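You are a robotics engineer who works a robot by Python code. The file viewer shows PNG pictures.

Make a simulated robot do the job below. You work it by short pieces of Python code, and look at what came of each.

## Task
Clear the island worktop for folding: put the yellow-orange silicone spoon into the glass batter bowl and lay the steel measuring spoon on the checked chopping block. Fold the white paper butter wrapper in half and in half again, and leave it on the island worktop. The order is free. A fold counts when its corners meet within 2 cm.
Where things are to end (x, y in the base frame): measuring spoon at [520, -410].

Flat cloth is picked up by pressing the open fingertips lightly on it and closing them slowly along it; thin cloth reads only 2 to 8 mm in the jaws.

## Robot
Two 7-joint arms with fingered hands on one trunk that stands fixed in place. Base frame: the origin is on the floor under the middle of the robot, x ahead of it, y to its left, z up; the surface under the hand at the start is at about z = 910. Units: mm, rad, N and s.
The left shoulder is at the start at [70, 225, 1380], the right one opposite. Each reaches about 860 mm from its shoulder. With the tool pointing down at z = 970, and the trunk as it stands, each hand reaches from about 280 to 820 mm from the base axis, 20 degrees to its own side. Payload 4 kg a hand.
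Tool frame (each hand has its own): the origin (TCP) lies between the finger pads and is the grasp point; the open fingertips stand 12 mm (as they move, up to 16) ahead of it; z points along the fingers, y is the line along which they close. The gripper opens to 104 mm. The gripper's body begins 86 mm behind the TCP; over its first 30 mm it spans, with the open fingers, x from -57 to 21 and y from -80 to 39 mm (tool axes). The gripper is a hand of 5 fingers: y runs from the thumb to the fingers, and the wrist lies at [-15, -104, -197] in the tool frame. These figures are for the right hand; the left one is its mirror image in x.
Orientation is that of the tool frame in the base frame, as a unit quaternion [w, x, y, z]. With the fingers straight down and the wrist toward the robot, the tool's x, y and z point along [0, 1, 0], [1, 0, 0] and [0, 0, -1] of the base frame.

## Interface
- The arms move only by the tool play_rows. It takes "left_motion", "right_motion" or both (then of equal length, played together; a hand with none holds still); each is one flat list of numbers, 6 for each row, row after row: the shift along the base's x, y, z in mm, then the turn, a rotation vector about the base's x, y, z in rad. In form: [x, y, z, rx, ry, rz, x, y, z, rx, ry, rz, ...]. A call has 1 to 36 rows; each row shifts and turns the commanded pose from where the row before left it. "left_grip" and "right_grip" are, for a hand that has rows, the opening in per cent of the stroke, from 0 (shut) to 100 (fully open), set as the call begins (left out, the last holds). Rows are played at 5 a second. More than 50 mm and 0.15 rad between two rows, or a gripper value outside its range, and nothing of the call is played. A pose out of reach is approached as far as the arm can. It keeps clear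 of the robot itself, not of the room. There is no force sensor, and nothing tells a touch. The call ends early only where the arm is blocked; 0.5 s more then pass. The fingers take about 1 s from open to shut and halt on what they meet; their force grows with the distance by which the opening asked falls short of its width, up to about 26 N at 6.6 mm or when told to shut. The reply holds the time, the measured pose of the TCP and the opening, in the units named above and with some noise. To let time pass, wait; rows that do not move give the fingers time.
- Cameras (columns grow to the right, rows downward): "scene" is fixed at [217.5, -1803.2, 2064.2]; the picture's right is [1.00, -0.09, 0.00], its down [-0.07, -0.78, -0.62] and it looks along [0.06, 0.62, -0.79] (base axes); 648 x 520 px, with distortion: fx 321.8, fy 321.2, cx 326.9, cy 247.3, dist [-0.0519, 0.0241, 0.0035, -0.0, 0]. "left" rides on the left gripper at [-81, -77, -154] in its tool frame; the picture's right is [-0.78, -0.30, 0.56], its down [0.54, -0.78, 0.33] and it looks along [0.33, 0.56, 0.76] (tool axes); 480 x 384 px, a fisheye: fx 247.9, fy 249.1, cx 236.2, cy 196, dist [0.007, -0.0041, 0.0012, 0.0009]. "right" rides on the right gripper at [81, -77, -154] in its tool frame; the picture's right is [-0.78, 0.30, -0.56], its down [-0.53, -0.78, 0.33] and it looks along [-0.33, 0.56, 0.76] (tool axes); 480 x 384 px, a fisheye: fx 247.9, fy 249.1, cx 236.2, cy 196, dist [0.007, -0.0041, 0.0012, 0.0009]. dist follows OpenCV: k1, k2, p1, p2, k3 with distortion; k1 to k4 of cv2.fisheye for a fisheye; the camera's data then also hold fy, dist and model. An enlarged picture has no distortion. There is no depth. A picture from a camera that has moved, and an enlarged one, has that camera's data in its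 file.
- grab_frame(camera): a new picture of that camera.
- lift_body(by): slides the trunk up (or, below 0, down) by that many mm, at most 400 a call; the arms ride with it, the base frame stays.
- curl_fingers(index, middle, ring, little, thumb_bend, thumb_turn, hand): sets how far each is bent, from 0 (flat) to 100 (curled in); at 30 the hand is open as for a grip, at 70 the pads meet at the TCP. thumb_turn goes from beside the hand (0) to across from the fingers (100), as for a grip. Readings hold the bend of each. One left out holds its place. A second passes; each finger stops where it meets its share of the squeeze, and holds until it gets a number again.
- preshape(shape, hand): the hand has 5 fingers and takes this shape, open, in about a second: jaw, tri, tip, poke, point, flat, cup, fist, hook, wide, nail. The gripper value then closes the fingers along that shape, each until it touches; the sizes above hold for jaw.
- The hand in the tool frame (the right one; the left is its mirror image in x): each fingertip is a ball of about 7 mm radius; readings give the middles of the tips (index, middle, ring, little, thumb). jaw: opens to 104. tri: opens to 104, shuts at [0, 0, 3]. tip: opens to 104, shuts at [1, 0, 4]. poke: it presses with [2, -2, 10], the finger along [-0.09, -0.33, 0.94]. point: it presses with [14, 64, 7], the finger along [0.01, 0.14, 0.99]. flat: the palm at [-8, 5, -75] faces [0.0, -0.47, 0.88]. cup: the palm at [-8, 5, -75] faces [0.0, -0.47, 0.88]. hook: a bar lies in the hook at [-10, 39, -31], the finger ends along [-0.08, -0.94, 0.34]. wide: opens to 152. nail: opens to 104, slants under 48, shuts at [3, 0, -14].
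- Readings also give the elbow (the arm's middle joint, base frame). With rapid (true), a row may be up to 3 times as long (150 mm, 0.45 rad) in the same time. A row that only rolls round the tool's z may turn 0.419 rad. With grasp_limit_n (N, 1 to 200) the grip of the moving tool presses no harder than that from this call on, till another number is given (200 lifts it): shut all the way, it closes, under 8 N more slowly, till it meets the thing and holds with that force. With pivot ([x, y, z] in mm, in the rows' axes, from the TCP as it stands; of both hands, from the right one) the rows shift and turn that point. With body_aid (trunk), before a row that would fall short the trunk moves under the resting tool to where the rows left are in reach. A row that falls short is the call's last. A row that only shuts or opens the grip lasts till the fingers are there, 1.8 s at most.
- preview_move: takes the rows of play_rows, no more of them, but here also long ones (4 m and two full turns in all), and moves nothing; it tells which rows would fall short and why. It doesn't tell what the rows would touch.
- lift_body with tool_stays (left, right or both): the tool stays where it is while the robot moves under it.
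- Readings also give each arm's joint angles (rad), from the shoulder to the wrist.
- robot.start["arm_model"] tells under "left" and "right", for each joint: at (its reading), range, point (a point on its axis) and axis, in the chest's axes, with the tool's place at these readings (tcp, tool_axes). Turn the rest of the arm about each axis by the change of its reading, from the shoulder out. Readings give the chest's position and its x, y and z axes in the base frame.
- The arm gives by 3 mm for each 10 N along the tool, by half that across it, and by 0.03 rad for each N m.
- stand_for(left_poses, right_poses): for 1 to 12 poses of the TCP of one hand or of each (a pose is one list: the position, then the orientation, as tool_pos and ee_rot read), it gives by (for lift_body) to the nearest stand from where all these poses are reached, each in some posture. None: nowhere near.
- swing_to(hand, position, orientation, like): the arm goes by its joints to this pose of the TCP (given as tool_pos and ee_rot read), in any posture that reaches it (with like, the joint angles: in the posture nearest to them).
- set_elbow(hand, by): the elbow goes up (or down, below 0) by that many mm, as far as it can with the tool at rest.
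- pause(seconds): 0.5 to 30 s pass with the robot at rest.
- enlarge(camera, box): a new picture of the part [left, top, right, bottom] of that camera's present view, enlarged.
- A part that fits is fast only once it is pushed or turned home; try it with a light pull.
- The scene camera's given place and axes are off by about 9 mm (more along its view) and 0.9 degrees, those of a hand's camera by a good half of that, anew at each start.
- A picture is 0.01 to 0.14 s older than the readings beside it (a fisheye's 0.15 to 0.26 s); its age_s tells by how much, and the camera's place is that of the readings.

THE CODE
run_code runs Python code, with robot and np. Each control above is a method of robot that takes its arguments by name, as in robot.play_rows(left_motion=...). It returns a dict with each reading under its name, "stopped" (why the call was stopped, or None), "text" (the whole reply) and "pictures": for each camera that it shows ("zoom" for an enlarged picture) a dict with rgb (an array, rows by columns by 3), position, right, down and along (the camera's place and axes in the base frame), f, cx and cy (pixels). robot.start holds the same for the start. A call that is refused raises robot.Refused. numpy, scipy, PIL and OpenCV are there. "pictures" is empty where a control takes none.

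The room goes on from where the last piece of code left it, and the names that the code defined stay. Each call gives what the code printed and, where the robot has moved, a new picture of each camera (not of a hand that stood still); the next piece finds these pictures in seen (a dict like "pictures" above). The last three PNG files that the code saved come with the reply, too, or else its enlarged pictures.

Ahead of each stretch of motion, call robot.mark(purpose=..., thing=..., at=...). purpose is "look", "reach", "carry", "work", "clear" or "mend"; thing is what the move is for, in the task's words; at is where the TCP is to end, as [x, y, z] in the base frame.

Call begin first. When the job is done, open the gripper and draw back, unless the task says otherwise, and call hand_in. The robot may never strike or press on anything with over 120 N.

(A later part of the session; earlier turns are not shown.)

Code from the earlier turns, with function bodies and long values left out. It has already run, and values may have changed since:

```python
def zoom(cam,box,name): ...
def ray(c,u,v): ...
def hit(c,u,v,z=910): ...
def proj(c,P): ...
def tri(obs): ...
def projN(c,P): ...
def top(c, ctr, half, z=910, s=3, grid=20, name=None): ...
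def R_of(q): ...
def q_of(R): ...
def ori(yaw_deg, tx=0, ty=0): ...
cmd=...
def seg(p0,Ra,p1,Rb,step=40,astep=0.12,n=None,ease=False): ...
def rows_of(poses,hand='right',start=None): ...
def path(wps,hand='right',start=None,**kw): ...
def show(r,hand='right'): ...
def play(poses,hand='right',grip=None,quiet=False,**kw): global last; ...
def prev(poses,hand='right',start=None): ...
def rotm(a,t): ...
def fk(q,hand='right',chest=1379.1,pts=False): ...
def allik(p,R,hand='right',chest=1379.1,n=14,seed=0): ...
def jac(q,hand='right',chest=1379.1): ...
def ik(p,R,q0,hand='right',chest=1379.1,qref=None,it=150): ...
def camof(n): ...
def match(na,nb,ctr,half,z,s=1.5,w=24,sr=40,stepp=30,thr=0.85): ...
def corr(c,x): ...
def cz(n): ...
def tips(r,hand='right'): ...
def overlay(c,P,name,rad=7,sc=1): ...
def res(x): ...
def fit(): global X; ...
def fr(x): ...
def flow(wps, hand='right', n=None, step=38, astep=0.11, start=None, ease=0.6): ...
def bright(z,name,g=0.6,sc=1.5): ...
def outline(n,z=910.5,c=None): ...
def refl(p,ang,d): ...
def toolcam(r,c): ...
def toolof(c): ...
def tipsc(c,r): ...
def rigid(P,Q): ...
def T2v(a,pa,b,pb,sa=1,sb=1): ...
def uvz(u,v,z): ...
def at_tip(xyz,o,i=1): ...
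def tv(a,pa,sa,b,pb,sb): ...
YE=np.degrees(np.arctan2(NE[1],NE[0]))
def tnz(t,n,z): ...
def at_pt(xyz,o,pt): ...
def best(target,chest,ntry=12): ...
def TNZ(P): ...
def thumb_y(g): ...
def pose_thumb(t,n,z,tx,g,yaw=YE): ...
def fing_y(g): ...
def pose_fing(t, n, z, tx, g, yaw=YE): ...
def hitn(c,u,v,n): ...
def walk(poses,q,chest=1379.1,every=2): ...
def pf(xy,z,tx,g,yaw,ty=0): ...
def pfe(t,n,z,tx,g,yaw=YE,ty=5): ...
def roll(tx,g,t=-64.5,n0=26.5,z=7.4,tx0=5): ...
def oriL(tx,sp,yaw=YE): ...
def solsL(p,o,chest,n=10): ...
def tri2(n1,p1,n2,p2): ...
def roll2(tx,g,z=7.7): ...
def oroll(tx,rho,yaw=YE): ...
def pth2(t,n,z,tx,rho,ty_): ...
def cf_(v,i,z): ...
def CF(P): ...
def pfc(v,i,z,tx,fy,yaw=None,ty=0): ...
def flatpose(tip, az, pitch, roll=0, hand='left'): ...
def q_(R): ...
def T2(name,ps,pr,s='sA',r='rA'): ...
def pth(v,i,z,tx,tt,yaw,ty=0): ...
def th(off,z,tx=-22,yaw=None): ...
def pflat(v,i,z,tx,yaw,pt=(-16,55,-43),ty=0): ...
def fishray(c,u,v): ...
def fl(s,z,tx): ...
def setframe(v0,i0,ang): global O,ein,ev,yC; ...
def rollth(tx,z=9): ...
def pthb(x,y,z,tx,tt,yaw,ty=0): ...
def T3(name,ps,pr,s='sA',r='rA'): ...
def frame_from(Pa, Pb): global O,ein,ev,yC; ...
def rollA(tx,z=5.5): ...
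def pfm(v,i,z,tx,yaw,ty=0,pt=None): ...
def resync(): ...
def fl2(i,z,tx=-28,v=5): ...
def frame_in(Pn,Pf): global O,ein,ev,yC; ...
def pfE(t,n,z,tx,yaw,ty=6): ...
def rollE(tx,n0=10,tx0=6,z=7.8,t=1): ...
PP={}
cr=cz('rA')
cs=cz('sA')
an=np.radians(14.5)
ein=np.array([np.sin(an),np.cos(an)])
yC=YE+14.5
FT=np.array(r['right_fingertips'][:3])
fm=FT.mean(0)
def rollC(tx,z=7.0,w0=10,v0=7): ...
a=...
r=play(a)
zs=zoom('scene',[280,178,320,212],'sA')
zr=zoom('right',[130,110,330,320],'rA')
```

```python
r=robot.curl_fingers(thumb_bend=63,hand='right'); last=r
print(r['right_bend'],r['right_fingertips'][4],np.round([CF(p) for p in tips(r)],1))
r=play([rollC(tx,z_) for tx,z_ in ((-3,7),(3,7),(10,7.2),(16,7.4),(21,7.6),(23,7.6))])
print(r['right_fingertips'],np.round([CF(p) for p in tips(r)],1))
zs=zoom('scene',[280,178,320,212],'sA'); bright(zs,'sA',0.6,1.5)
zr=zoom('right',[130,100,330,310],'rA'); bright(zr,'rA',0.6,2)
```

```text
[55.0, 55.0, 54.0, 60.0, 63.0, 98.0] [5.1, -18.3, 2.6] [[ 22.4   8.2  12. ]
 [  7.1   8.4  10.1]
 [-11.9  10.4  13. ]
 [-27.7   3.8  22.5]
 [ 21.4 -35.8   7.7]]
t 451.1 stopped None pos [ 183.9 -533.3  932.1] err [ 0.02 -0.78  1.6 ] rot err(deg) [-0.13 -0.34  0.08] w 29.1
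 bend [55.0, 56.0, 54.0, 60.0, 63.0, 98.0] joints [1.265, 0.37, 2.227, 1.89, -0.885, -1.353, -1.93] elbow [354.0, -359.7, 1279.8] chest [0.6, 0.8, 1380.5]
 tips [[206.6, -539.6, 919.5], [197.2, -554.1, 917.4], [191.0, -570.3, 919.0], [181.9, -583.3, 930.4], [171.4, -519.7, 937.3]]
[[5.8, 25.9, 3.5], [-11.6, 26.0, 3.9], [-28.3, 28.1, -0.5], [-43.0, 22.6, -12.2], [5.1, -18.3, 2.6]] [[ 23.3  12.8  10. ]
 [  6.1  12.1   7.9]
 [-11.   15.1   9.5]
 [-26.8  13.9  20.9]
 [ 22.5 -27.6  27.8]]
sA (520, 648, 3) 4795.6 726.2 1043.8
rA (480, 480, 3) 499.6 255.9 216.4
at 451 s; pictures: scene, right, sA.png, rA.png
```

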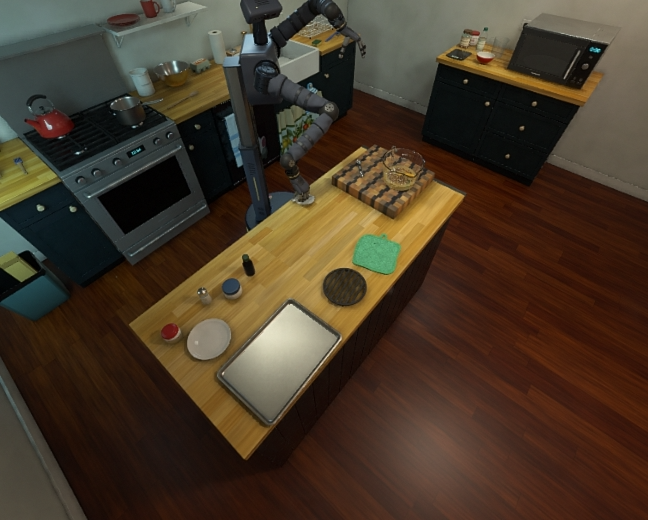

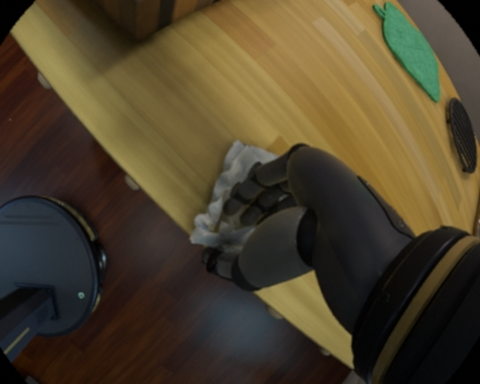

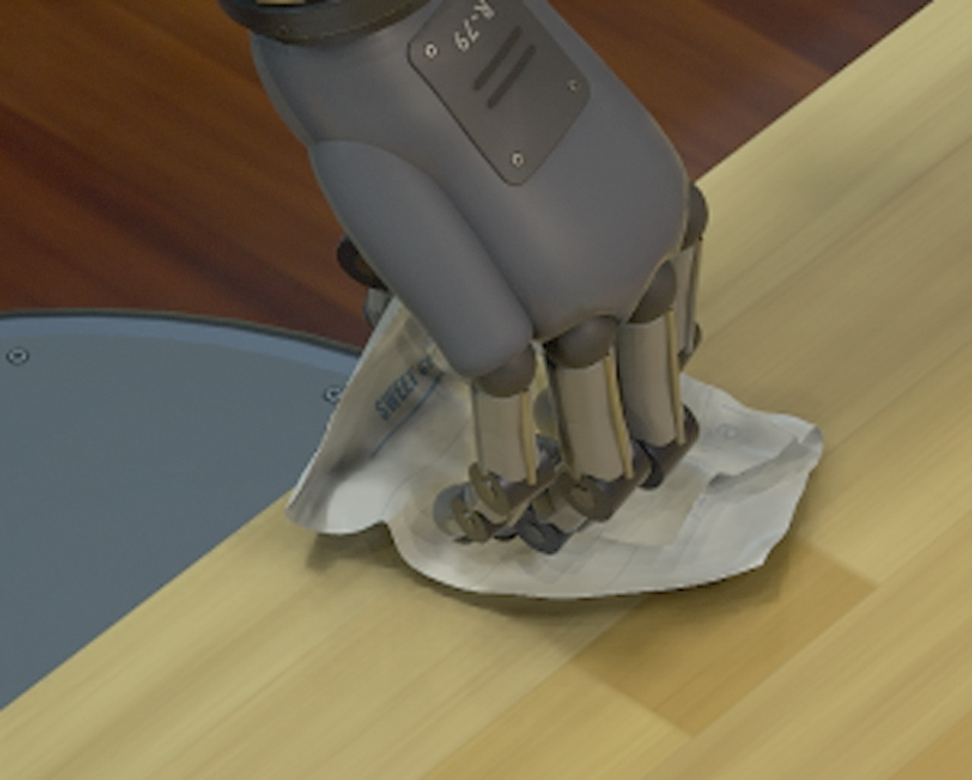

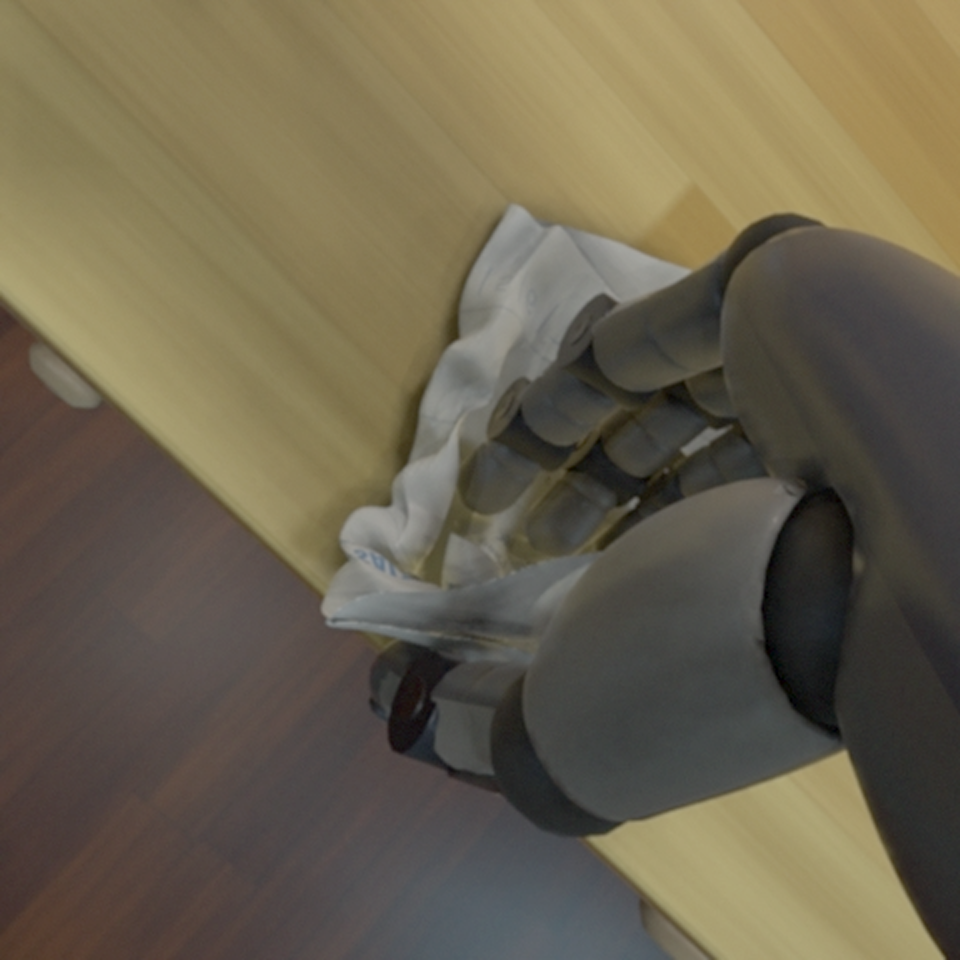

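```python
c_now=TNZ(cmd['right'][0]+cmd['right'][1].apply(fm)); print(np.round(c_now,1))
tE=c_now[0]-4; yE2=YE-1
def rollF(tx,z=6.6,n0=13.5): return pfE(tE,n0+7*np.radians(tx),z,tx,yE2)
a=flow([pfE(c_now[0],c_now[1]-4,7.2,13,yC-1),rollF(4,7.0)],step=6,astep=0.07)+[rollF(tx) for tx in (-2,-9,-16,-22,-27,-28)]
print(len(a)); prev(a)
r=play(a)
print(r['right_fingertips'],np.round([TNZ(p) for p in tips(r)],1))
zs=zoom('scene',[276,176,316,210],'sA'); bright(zs,'sA',0.6,1.5)
zr=zoom('right',[130,110,330,320],'rA'); bright(zr,'rA',0.6,2)
```

```text
[25.9 42.4  7.6]
15
every row is in reach
right fingertips at the last pose, as now bent (base frame): [[185.0, -522.0, 916.0], [173.0, -534.0, 914.0], [161.0, -547.0, 917.0], [143.0, -551.0, 924.0], [157.0, -494.0, 896.0]]
t 454.5 stopped None pos [ 163.  -510.2  909.6] err [-0.15 -2.24  3.07] rot err(deg) [-0.51 -0.08  0.46] w 29.8
 bend [55.0, 50.0, 54.0, 60.0, 63.0, 98.0] joints [0.67, 0.012, 2.56, 1.936, 0.719, -1.765, -1.792] elbow [262.1, -242.3, 1113.1] chest [0.4, 1.2, 1380.0]
 tips [[185.4, -523.6, 919.5], [176.1, -540.2, 917.8], [160.9, -548.4, 921.0], [142.8, -552.5, 927.3], [156.2, -495.7, 899.1]]
[[6.3, 26.9, 3.9], [-12.3, 30.8, 6.2], [-28.3, 28.1, -0.5], [-43.0, 22.6, -12.2], [5.1, -18.3, 2.6]] [[ 37.9  12.   10. ]
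 [ 19.6  17.3   8.3]
 [  3.1  12.4  11.5]
 [-12.7   2.6  17.8]
 [ 36.9 -28.3 -10.4]]
sA (520, 648, 3) 4795.6 786.5 1074.6
rA (480, 480, 3) 496.6 256.1 190.6
at 455 s; pictures: scene, right, sA.png, rA.png
```

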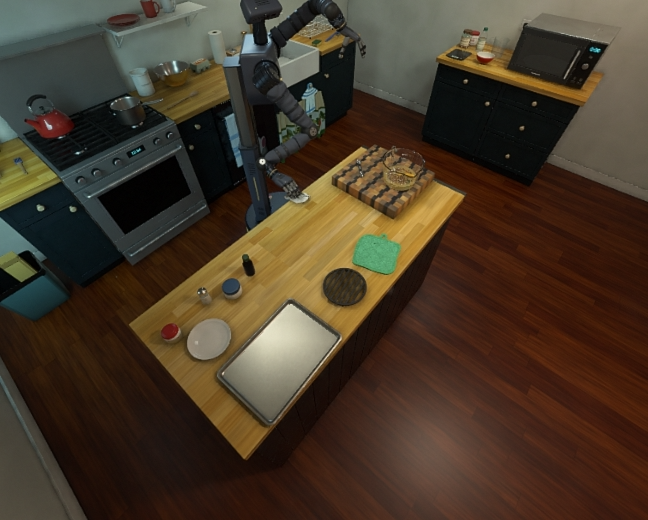

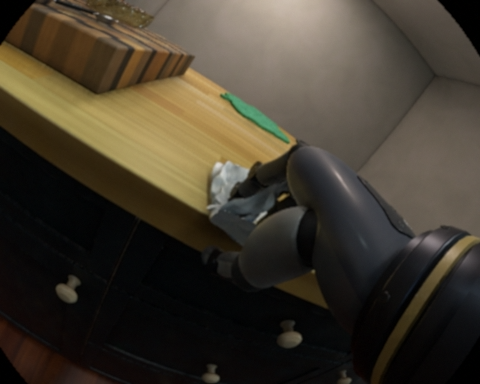

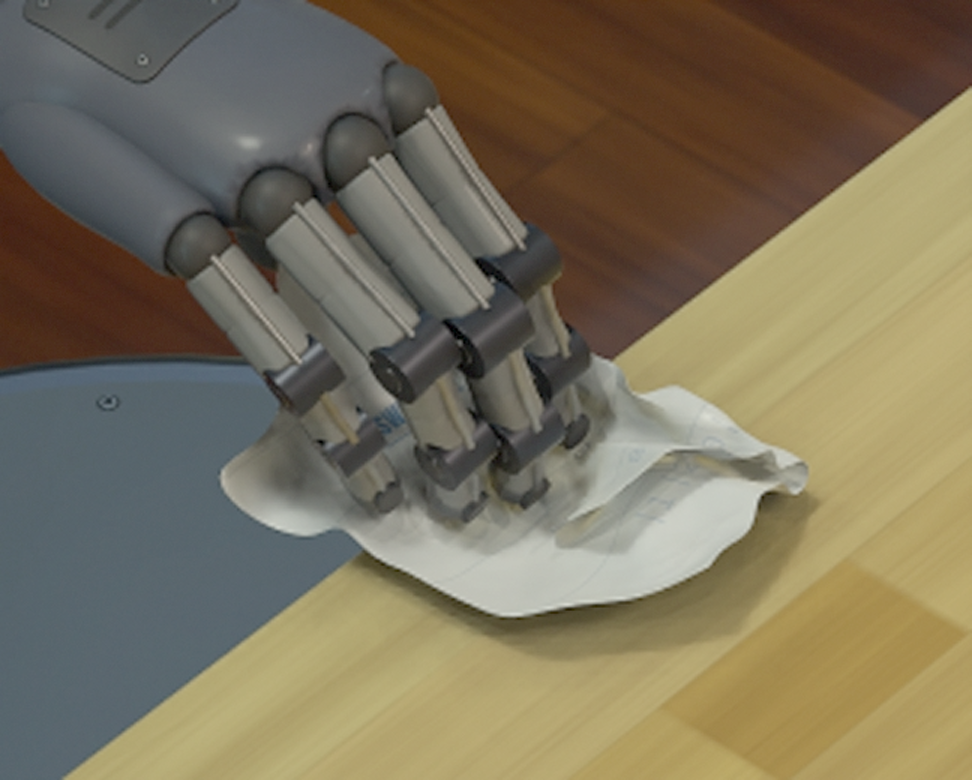

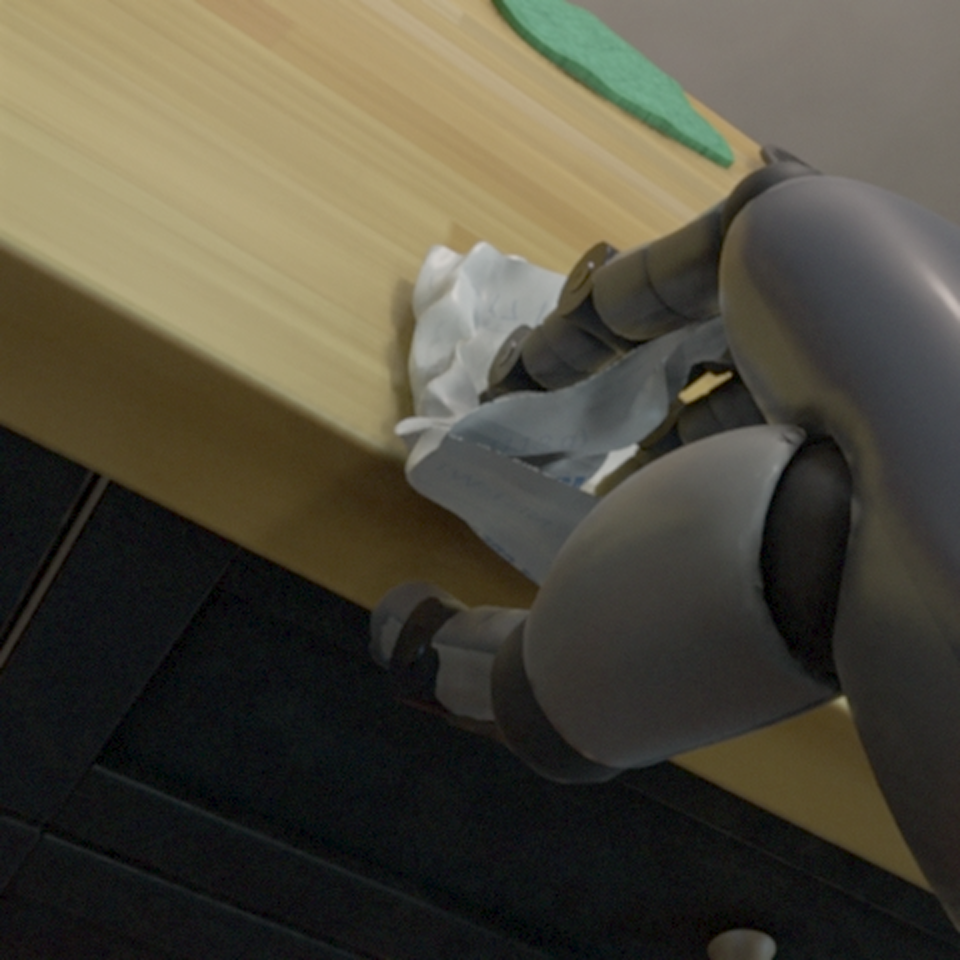

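```python
r=robot.curl_fingers(thumb_bend=77,hand='right'); last=r
print(r['right_bend'],r['right_fingertips'][4],np.round([TNZ(p) for p in tips(r)],1))
r=play([rollF(tx) for tx in (-25,-19,-12,-5,1,5)])
print(r['right_fingertips'],np.round([TNZ(p) for p in tips(r)],1))
zs=zoom('scene',[276,176,316,210],'sA'); bright(zs,'sA',0.6,1.5)
zr=zoom('right',[150,110,330,300],'rA'); bright(zr,'rA',0.55,2)
```

```text
[54.0, 51.0, 54.0, 60.0, 77.0, 99.0] [8.3, 3.4, -2.9] [[ 37.9  12.2  10. ]
 [ 19.6  17.4   8.3]
 [  3.   12.5  11.4]
 [-12.7   2.6  17.8]
 [ 39.4 -11.8   5. ]]
t 457.1 stopped None pos [ 165.5 -512.2  925.6] err [ 0.32 -2.23  3.92] rot err(deg) [-0.79 -0.81  0.46] w 8.8
 bend [55.0, 55.0, 54.0, 60.0, 76.0, 99.0] joints [0.74, 0.002, 2.161, 2.1, -0.012, -1.679, -1.456] elbow [285.7, -240.1, 1130.0] chest [0.1, 1.4, 1380.0]
 tips [[188.9, -526.6, 920.6], [175.1, -538.6, 918.0], [164.7, -551.8, 921.2], [150.0, -559.4, 931.7], [173.7, -509.3, 929.1]]
[[6.3, 26.9, 3.9], [-12.1, 26.1, 4.6], [-28.3, 28.1, -0.5], [-43.0, 22.6, -12.2], [8.3, 3.4, -2.9]] [[ 38.2  16.6  11.1]
 [ 20.   15.5   8.5]
 [  3.4  17.5  11.7]
 [-12.4  12.6  22.2]
 [ 39.7  -6.3  19.6]]
sA (520, 648, 3) 4795.6 786.5 1074.6
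rA (480, 480, 3) 567.8 229.1 214.7
at 457 s; pictures: scene, right, sA.png, rA.png
```

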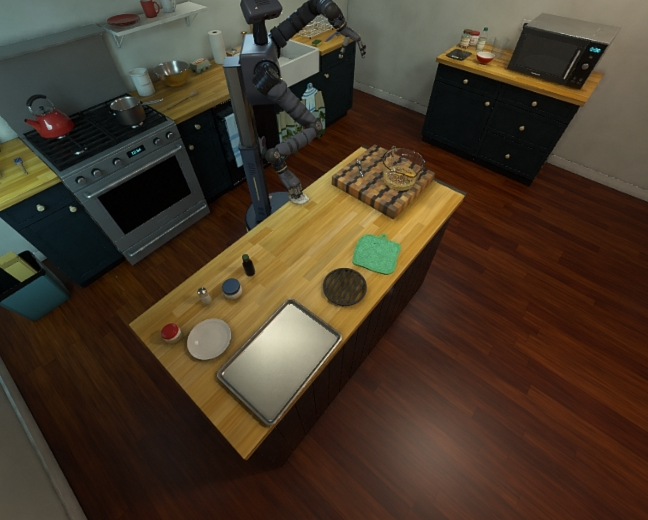

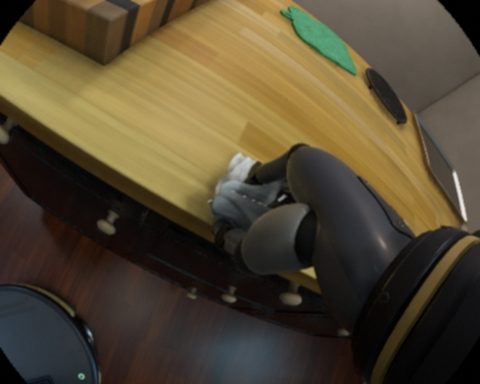

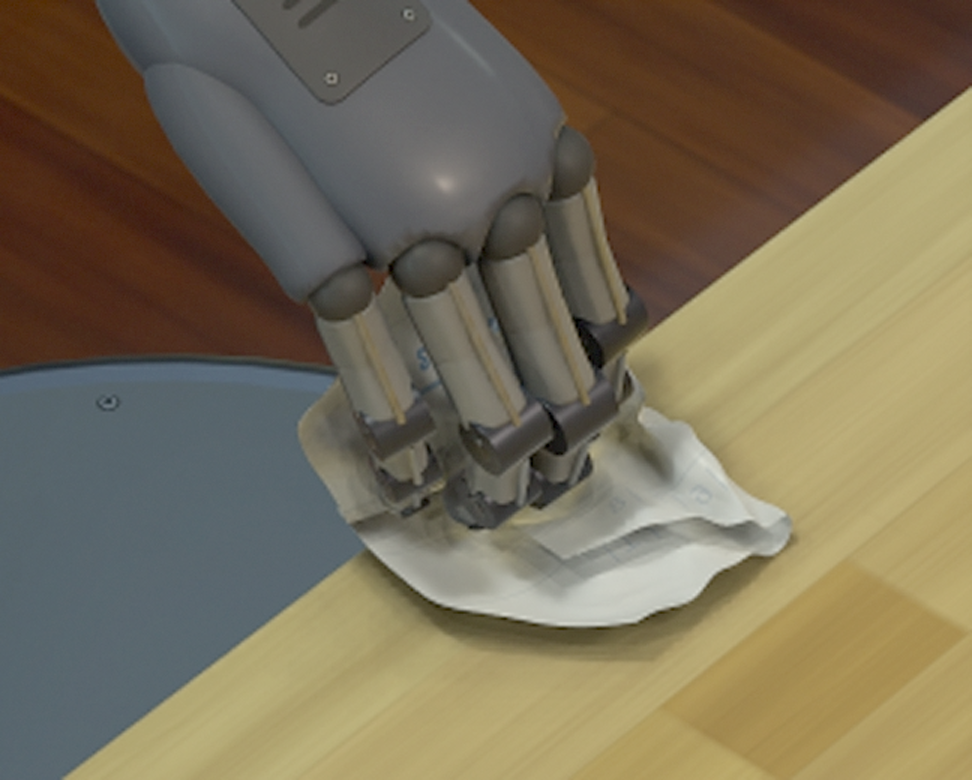

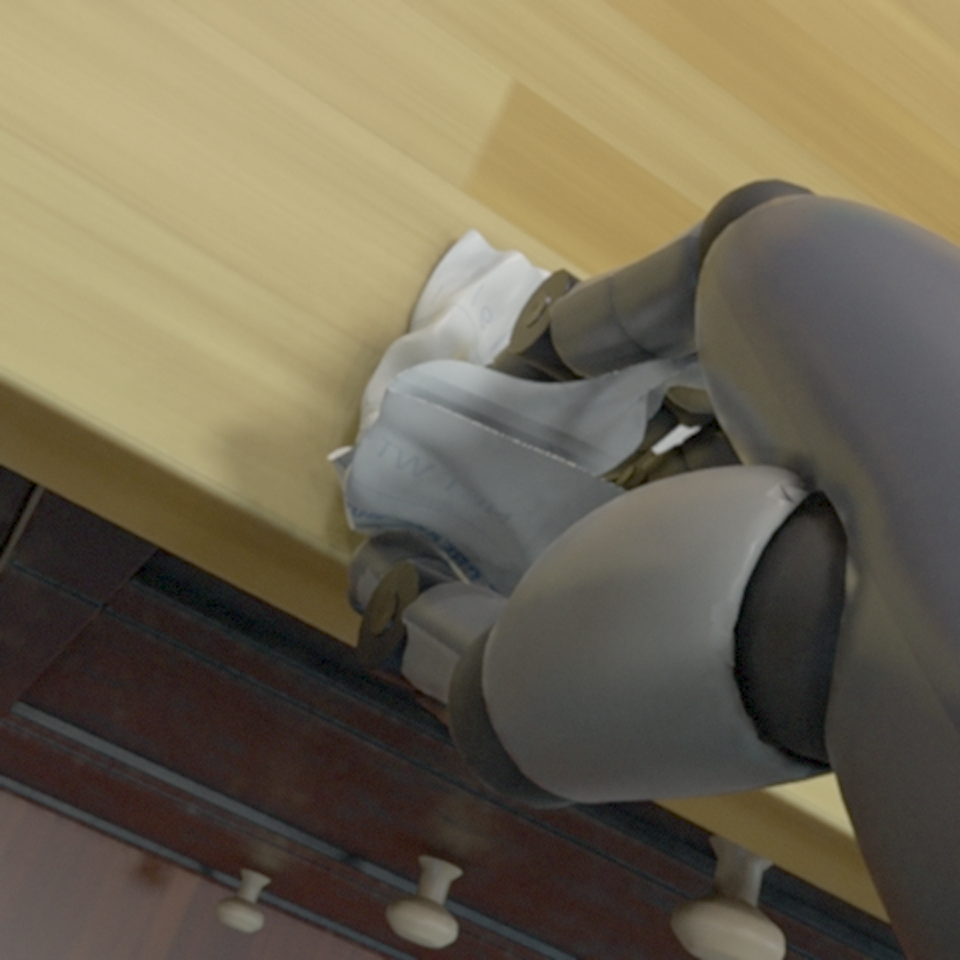

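```python
r=robot.curl_fingers(thumb_bend=84,hand='right'); last=r
print(r['right_bend'],r['right_fingertips'][4])
r=play([rollF(tx,z_) for tx,z_ in ((9,6.8),(15,7.1),(22,7.4),(29,7.7),(34,8),(37,8.2))])
print(r['right_fingertips'],np.round([TNZ(p) for p in tips(r)],1))
zs=zoom('scene',[276,176,316,210],'sA'); bright(zs,'sA',0.6,1.5)
zr=zoom('right',[150,110,330,300],'rA'); bright(zr,'rA',0.55,2)
```

```text
[53.0, 55.0, 54.0, 60.0, 82.0, 99.0] [9.2, 12.3, -7.5]
t 459.6 stopped None pos [ 172.  -519.4  937.9] err [-0.73 -1.64  1.59] rot err(deg) [-0.26 -0.19 -0.11] w 3.1
 bend [54.0, 56.0, 54.0, 60.0, 82.0, 99.0] joints [0.813, 0.129, 1.869, 1.836, -0.771, -1.7, -1.185] elbow [303.6, -287.4, 1152.0] chest [0.0, -0.6, 1380.3]
 tips [[190.2, -529.1, 919.7], [173.7, -539.4, 918.7], [166.1, -554.1, 919.2], [155.8, -566.2, 930.6], [189.2, -525.4, 935.8]]
[[6.2, 26.6, 3.6], [-13.1, 24.0, 4.7], [-28.3, 28.1, -0.5], [-43.0, 22.6, -12.2], [9.1, 14.3, -7.1]] [[ 37.5  19.3  10.2]
 [ 18.5  15.    9.2]
 [  2.7  20.1   9.7]
 [-13.1  21.5  21.1]
 [ 39.3  16.   26.3]]
sA (520, 648, 3) 4795.6 786.5 1074.6
rA (480, 480, 3) 567.8 229.1 214.7
at 460 s; pictures: scene, right, sA.png, rA.png
```

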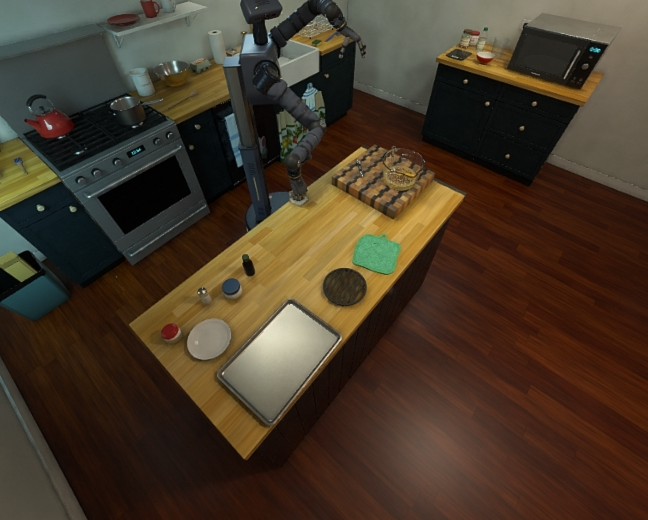

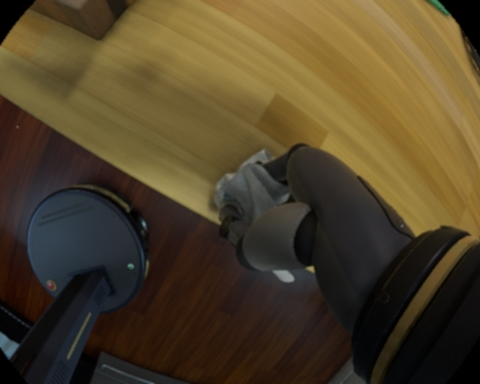

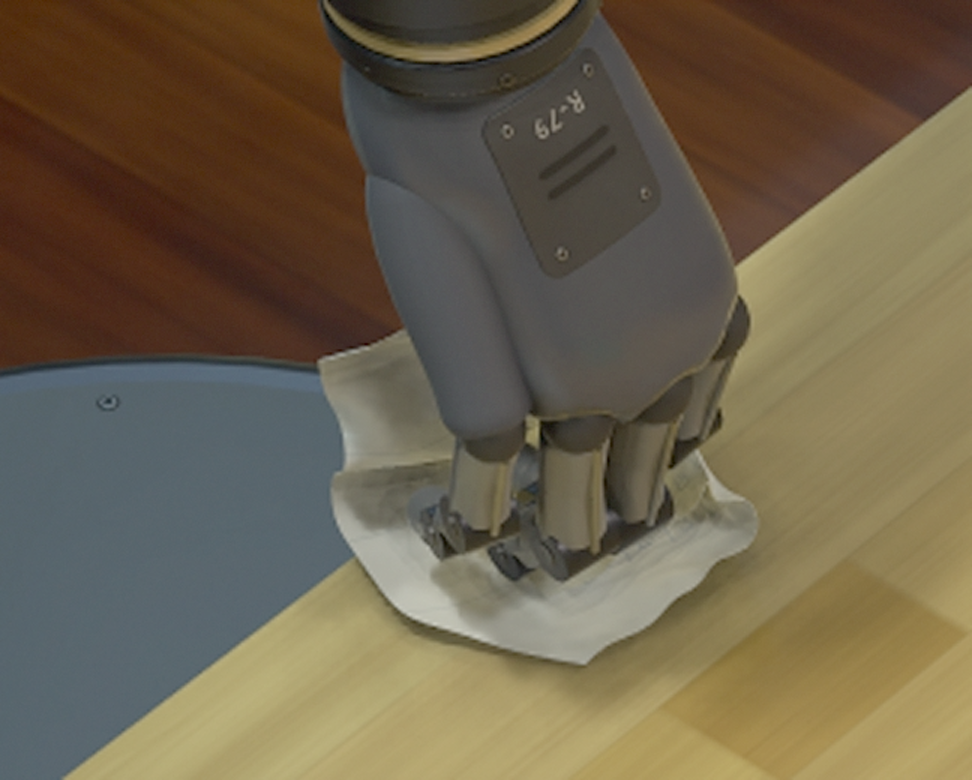

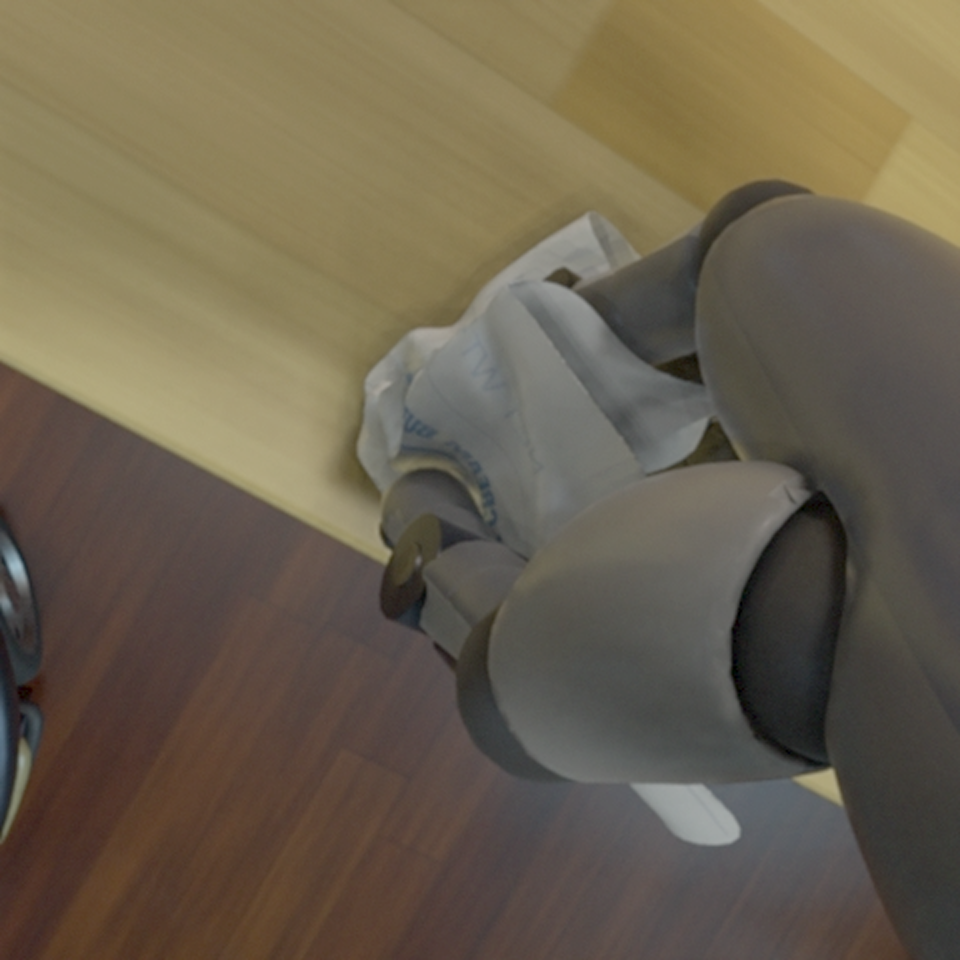

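```python
T3('L',(318,362),(725,835)); T3('apex',(757,520),(592,212))
b=flow([pfE(tE,78,7.6,30,yE2+6)],step=9,astep=0.06)
r=play(b)
print(r['right_fingertips'],np.round([TNZ(p) for p in tips(r)],1))
zs=zoom('scene',[286,184,326,218],'sA'); bright(zs,'sA',0.6,1.5)
zr=zoom('right',[150,120,340,310],'rA'); bright(zr,'rA',0.55,2)
```

```text
L [ 133. -554.   56.] tnz [-21.  -4.  56.] 0.3
apex [ 228. -568.   14.] tnz [37. 74. 14.] 0.4
t 461.8 stopped None pos [ 209.1 -560.9  935.7] err [-2.04 -1.24  2.47] rot err(deg) [ 0.01 -0.24 -0.02] w 2.4
 bend [55.0, 56.0, 54.0, 60.0, 82.0, 99.0] joints [0.826, 0.178, 1.827, 1.723, -0.689, -1.649, -1.218] elbow [305.4, -302.1, 1158.8] chest [-0.1, -0.8, 1380.2]
 tips [[229.0, -569.1, 920.2], [214.6, -581.9, 918.5], [208.6, -597.3, 919.5], [198.5, -609.6, 931.0], [227.7, -565.7, 935.9]]
[[6.2, 25.5, 3.9], [-13.1, 24.0, 4.7], [-28.3, 28.1, -0.5], [-43.0, 22.6, -12.2], [9.2, 14.9, -7.8]] [[ 36.8  75.1  10.7]
 [ 17.6  74.    9. ]
 [  2.4  80.7  10. ]
 [-13.4  82.4  21.5]
 [ 38.3  71.7  26.4]]
sA (520, 648, 3) 4795.6 636.4 953.3
rA (480, 480, 3) 550.5 215.0 187.4
at 462 s; pictures: scene, right, sA.png, rA.png
```

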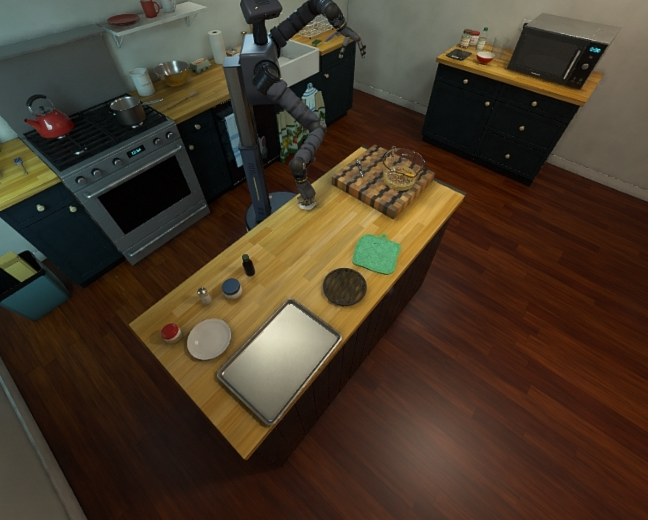

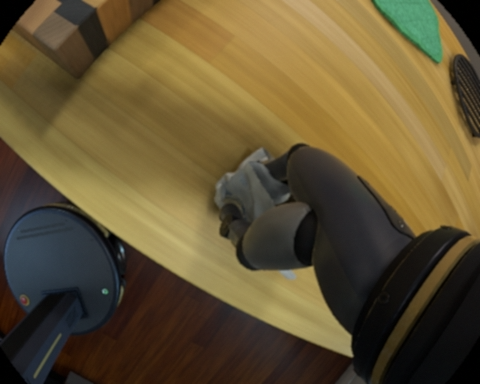

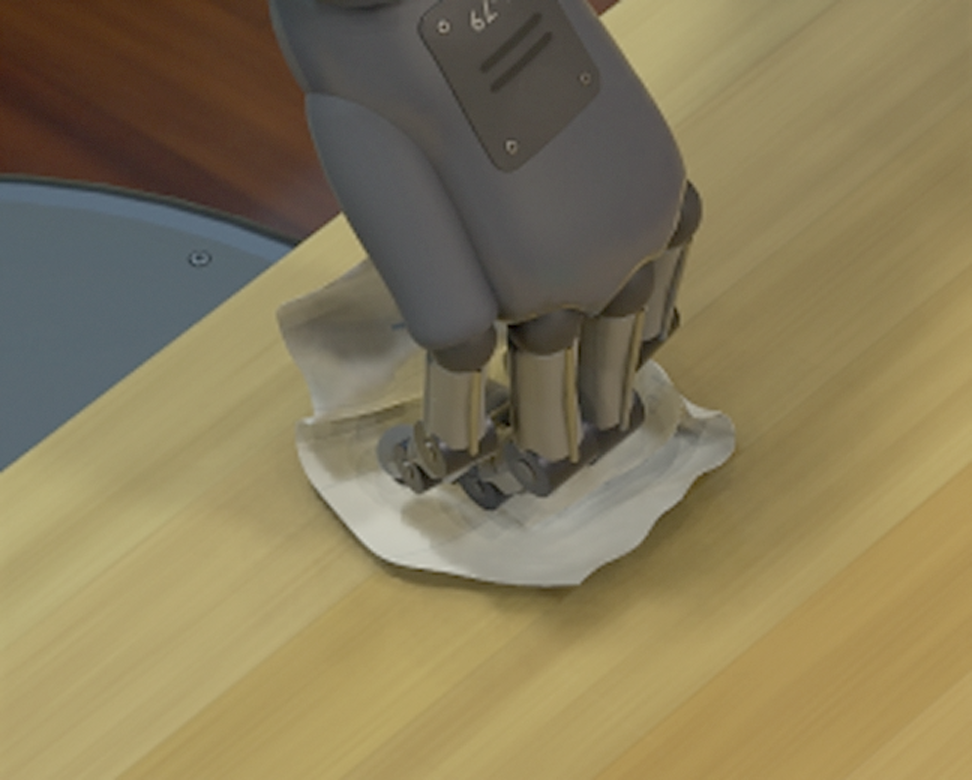

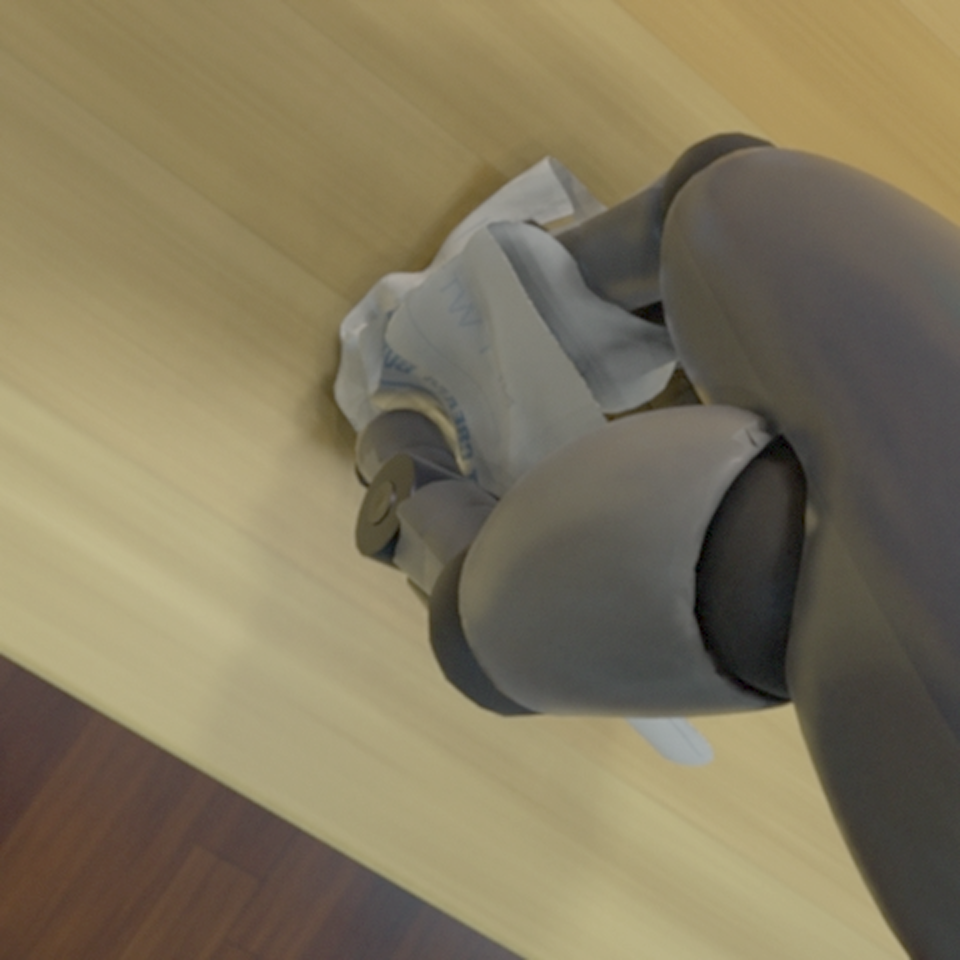

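```python
r=robot.curl_fingers(thumb_bend=32,hand='right'); last=r
a=[pfE(tE,78.5,10,30,yE2+6),pfE(tE-1,82,14,29,yE2+6),pfE(tE-4,92,19,28,yE2+5),pfE(tE-8,106,27,26,yE2+3),pfE(tE-11,118,40,23,yE2),pfE(tE-13,126,58,19,yE2-3),pfE(tE-13,129,78,14,yE2-6),pfE(tE-12,129,96,9,yE2-8),pfE(tE-11,128,106,6,yE2-9)]
robot.mark(purpose='clear',thing='white paper butter wrapper',at=[float(x) for x in a[-1][0]])
r=play(a)
zs=zoom('scene',[288,186,324,218],'sA'); bright(zs,'sA',0.6,1.5)
zr=zoom('right',[120,190,290,360],'rA'); bright(zr,'rA',0.55,2)
```

```text
t 465.0 stopped None pos [ 241.9 -597.2 1022.1] err [0.02 0.17 0.56] rot err(deg) [-0.07 -0.01  0.31] w 68.4
 bend [55.0, 54.0, 54.0, 60.0, 33.0, 98.0] joints [1.005, 0.152, 1.827, 2.033, -0.459, -1.593, -1.189] elbow [338.8, -296.7, 1201.8] chest [-0.2, 1.2, 1378.4]
 tips [[261.7, -613.9, 1016.2], [245.8, -624.7, 1011.7], [234.7, -636.1, 1016.8], [219.2, -641.5, 1027.4], [209.4, -550.2, 1025.3]]
sA (520, 648, 3) 4795.6 637.0 938.5
rA (480, 480, 3) 549.3 334.4 14.1
at 465 s; pictures: scene, right, sA.png, rA.png
```

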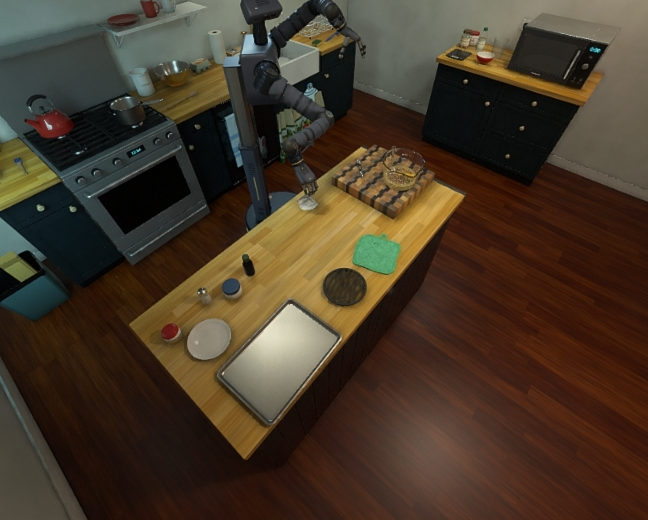

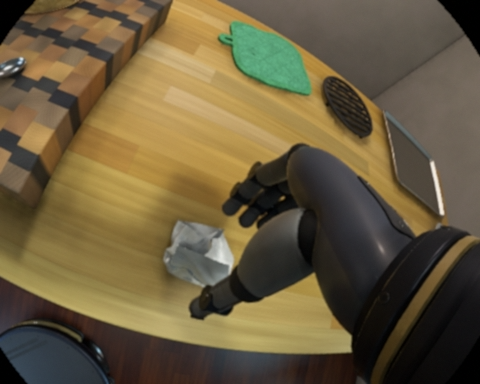

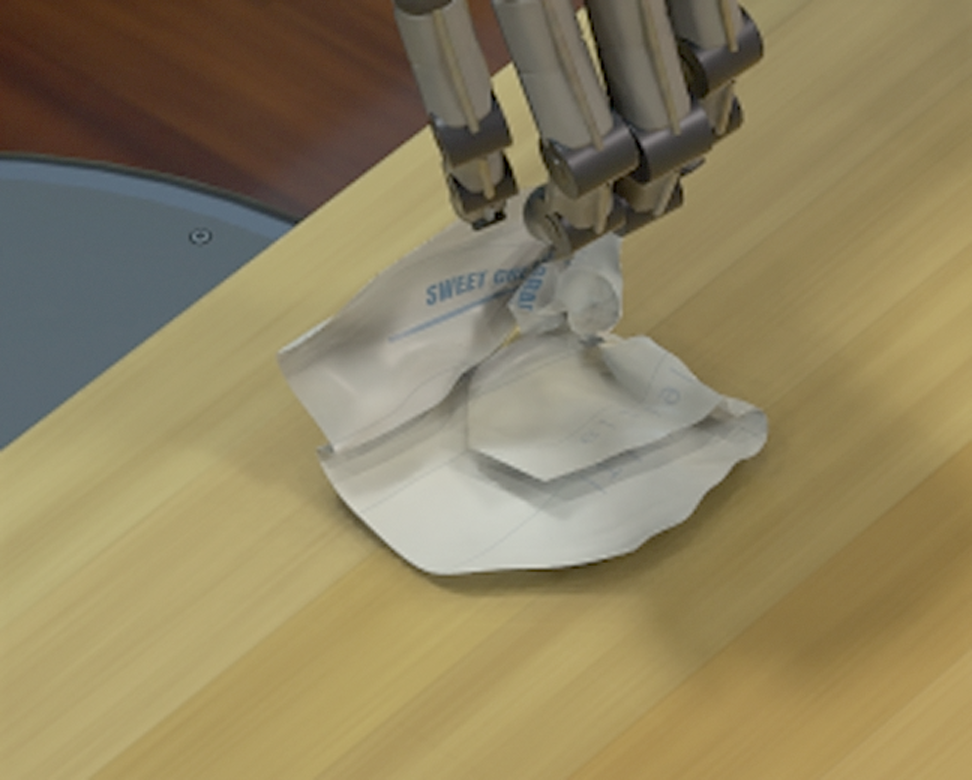

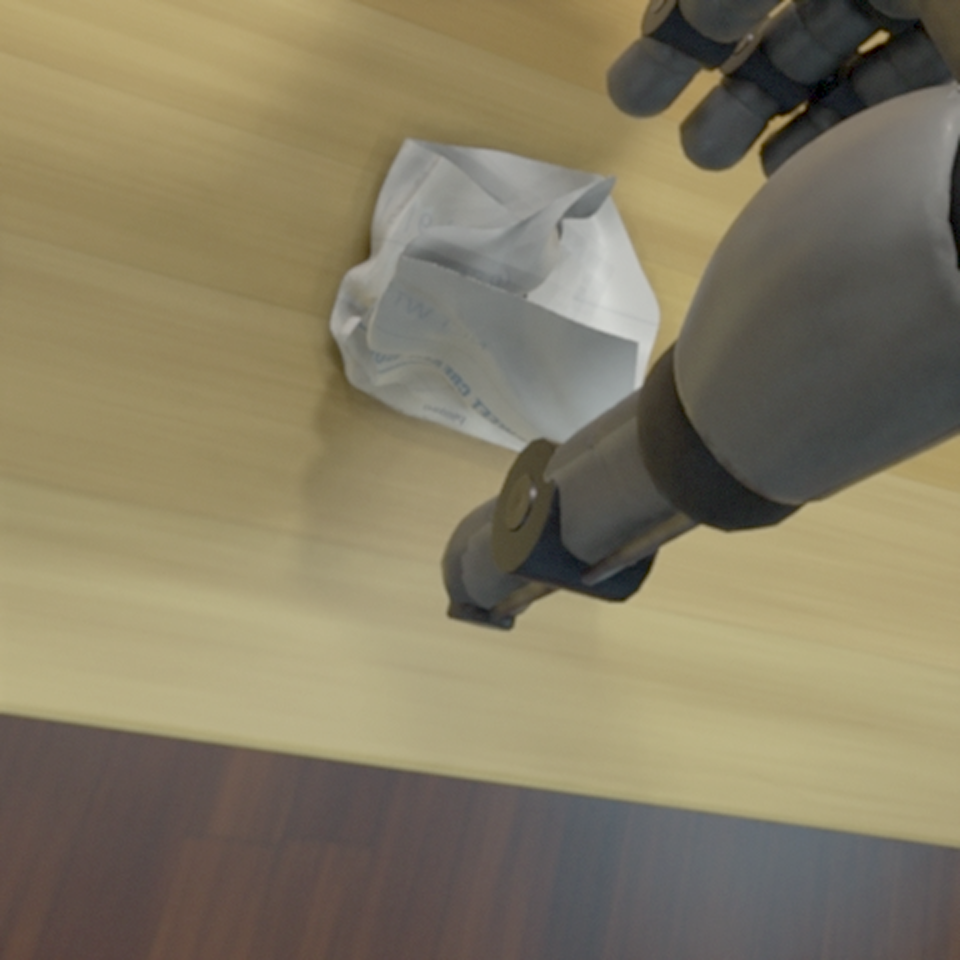

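```python
zr=zoom('right',[150,205,250,300],'rB'); bright(zr,'rB',0.6,2)
r=robot.preshape(shape='flat',hand='right'); last=r
zs=zoom('scene',[292,186,324,216],'sA'); bright(zs,'sA',0.6,1.5)
zr=zoom('right',[150,205,255,310],'rA'); bright(zr,'rA',0.6,2)
```

```text
rB (480, 480, 3) 1078.5 415.8 -29.7
sA (520, 648, 3) 4795.6 606.8 953.9
rA (480, 480, 3) 1004.6 395.1 -36.8
at 466 s; pictures: scene, right, rB.png, sA.png, rA.png
```

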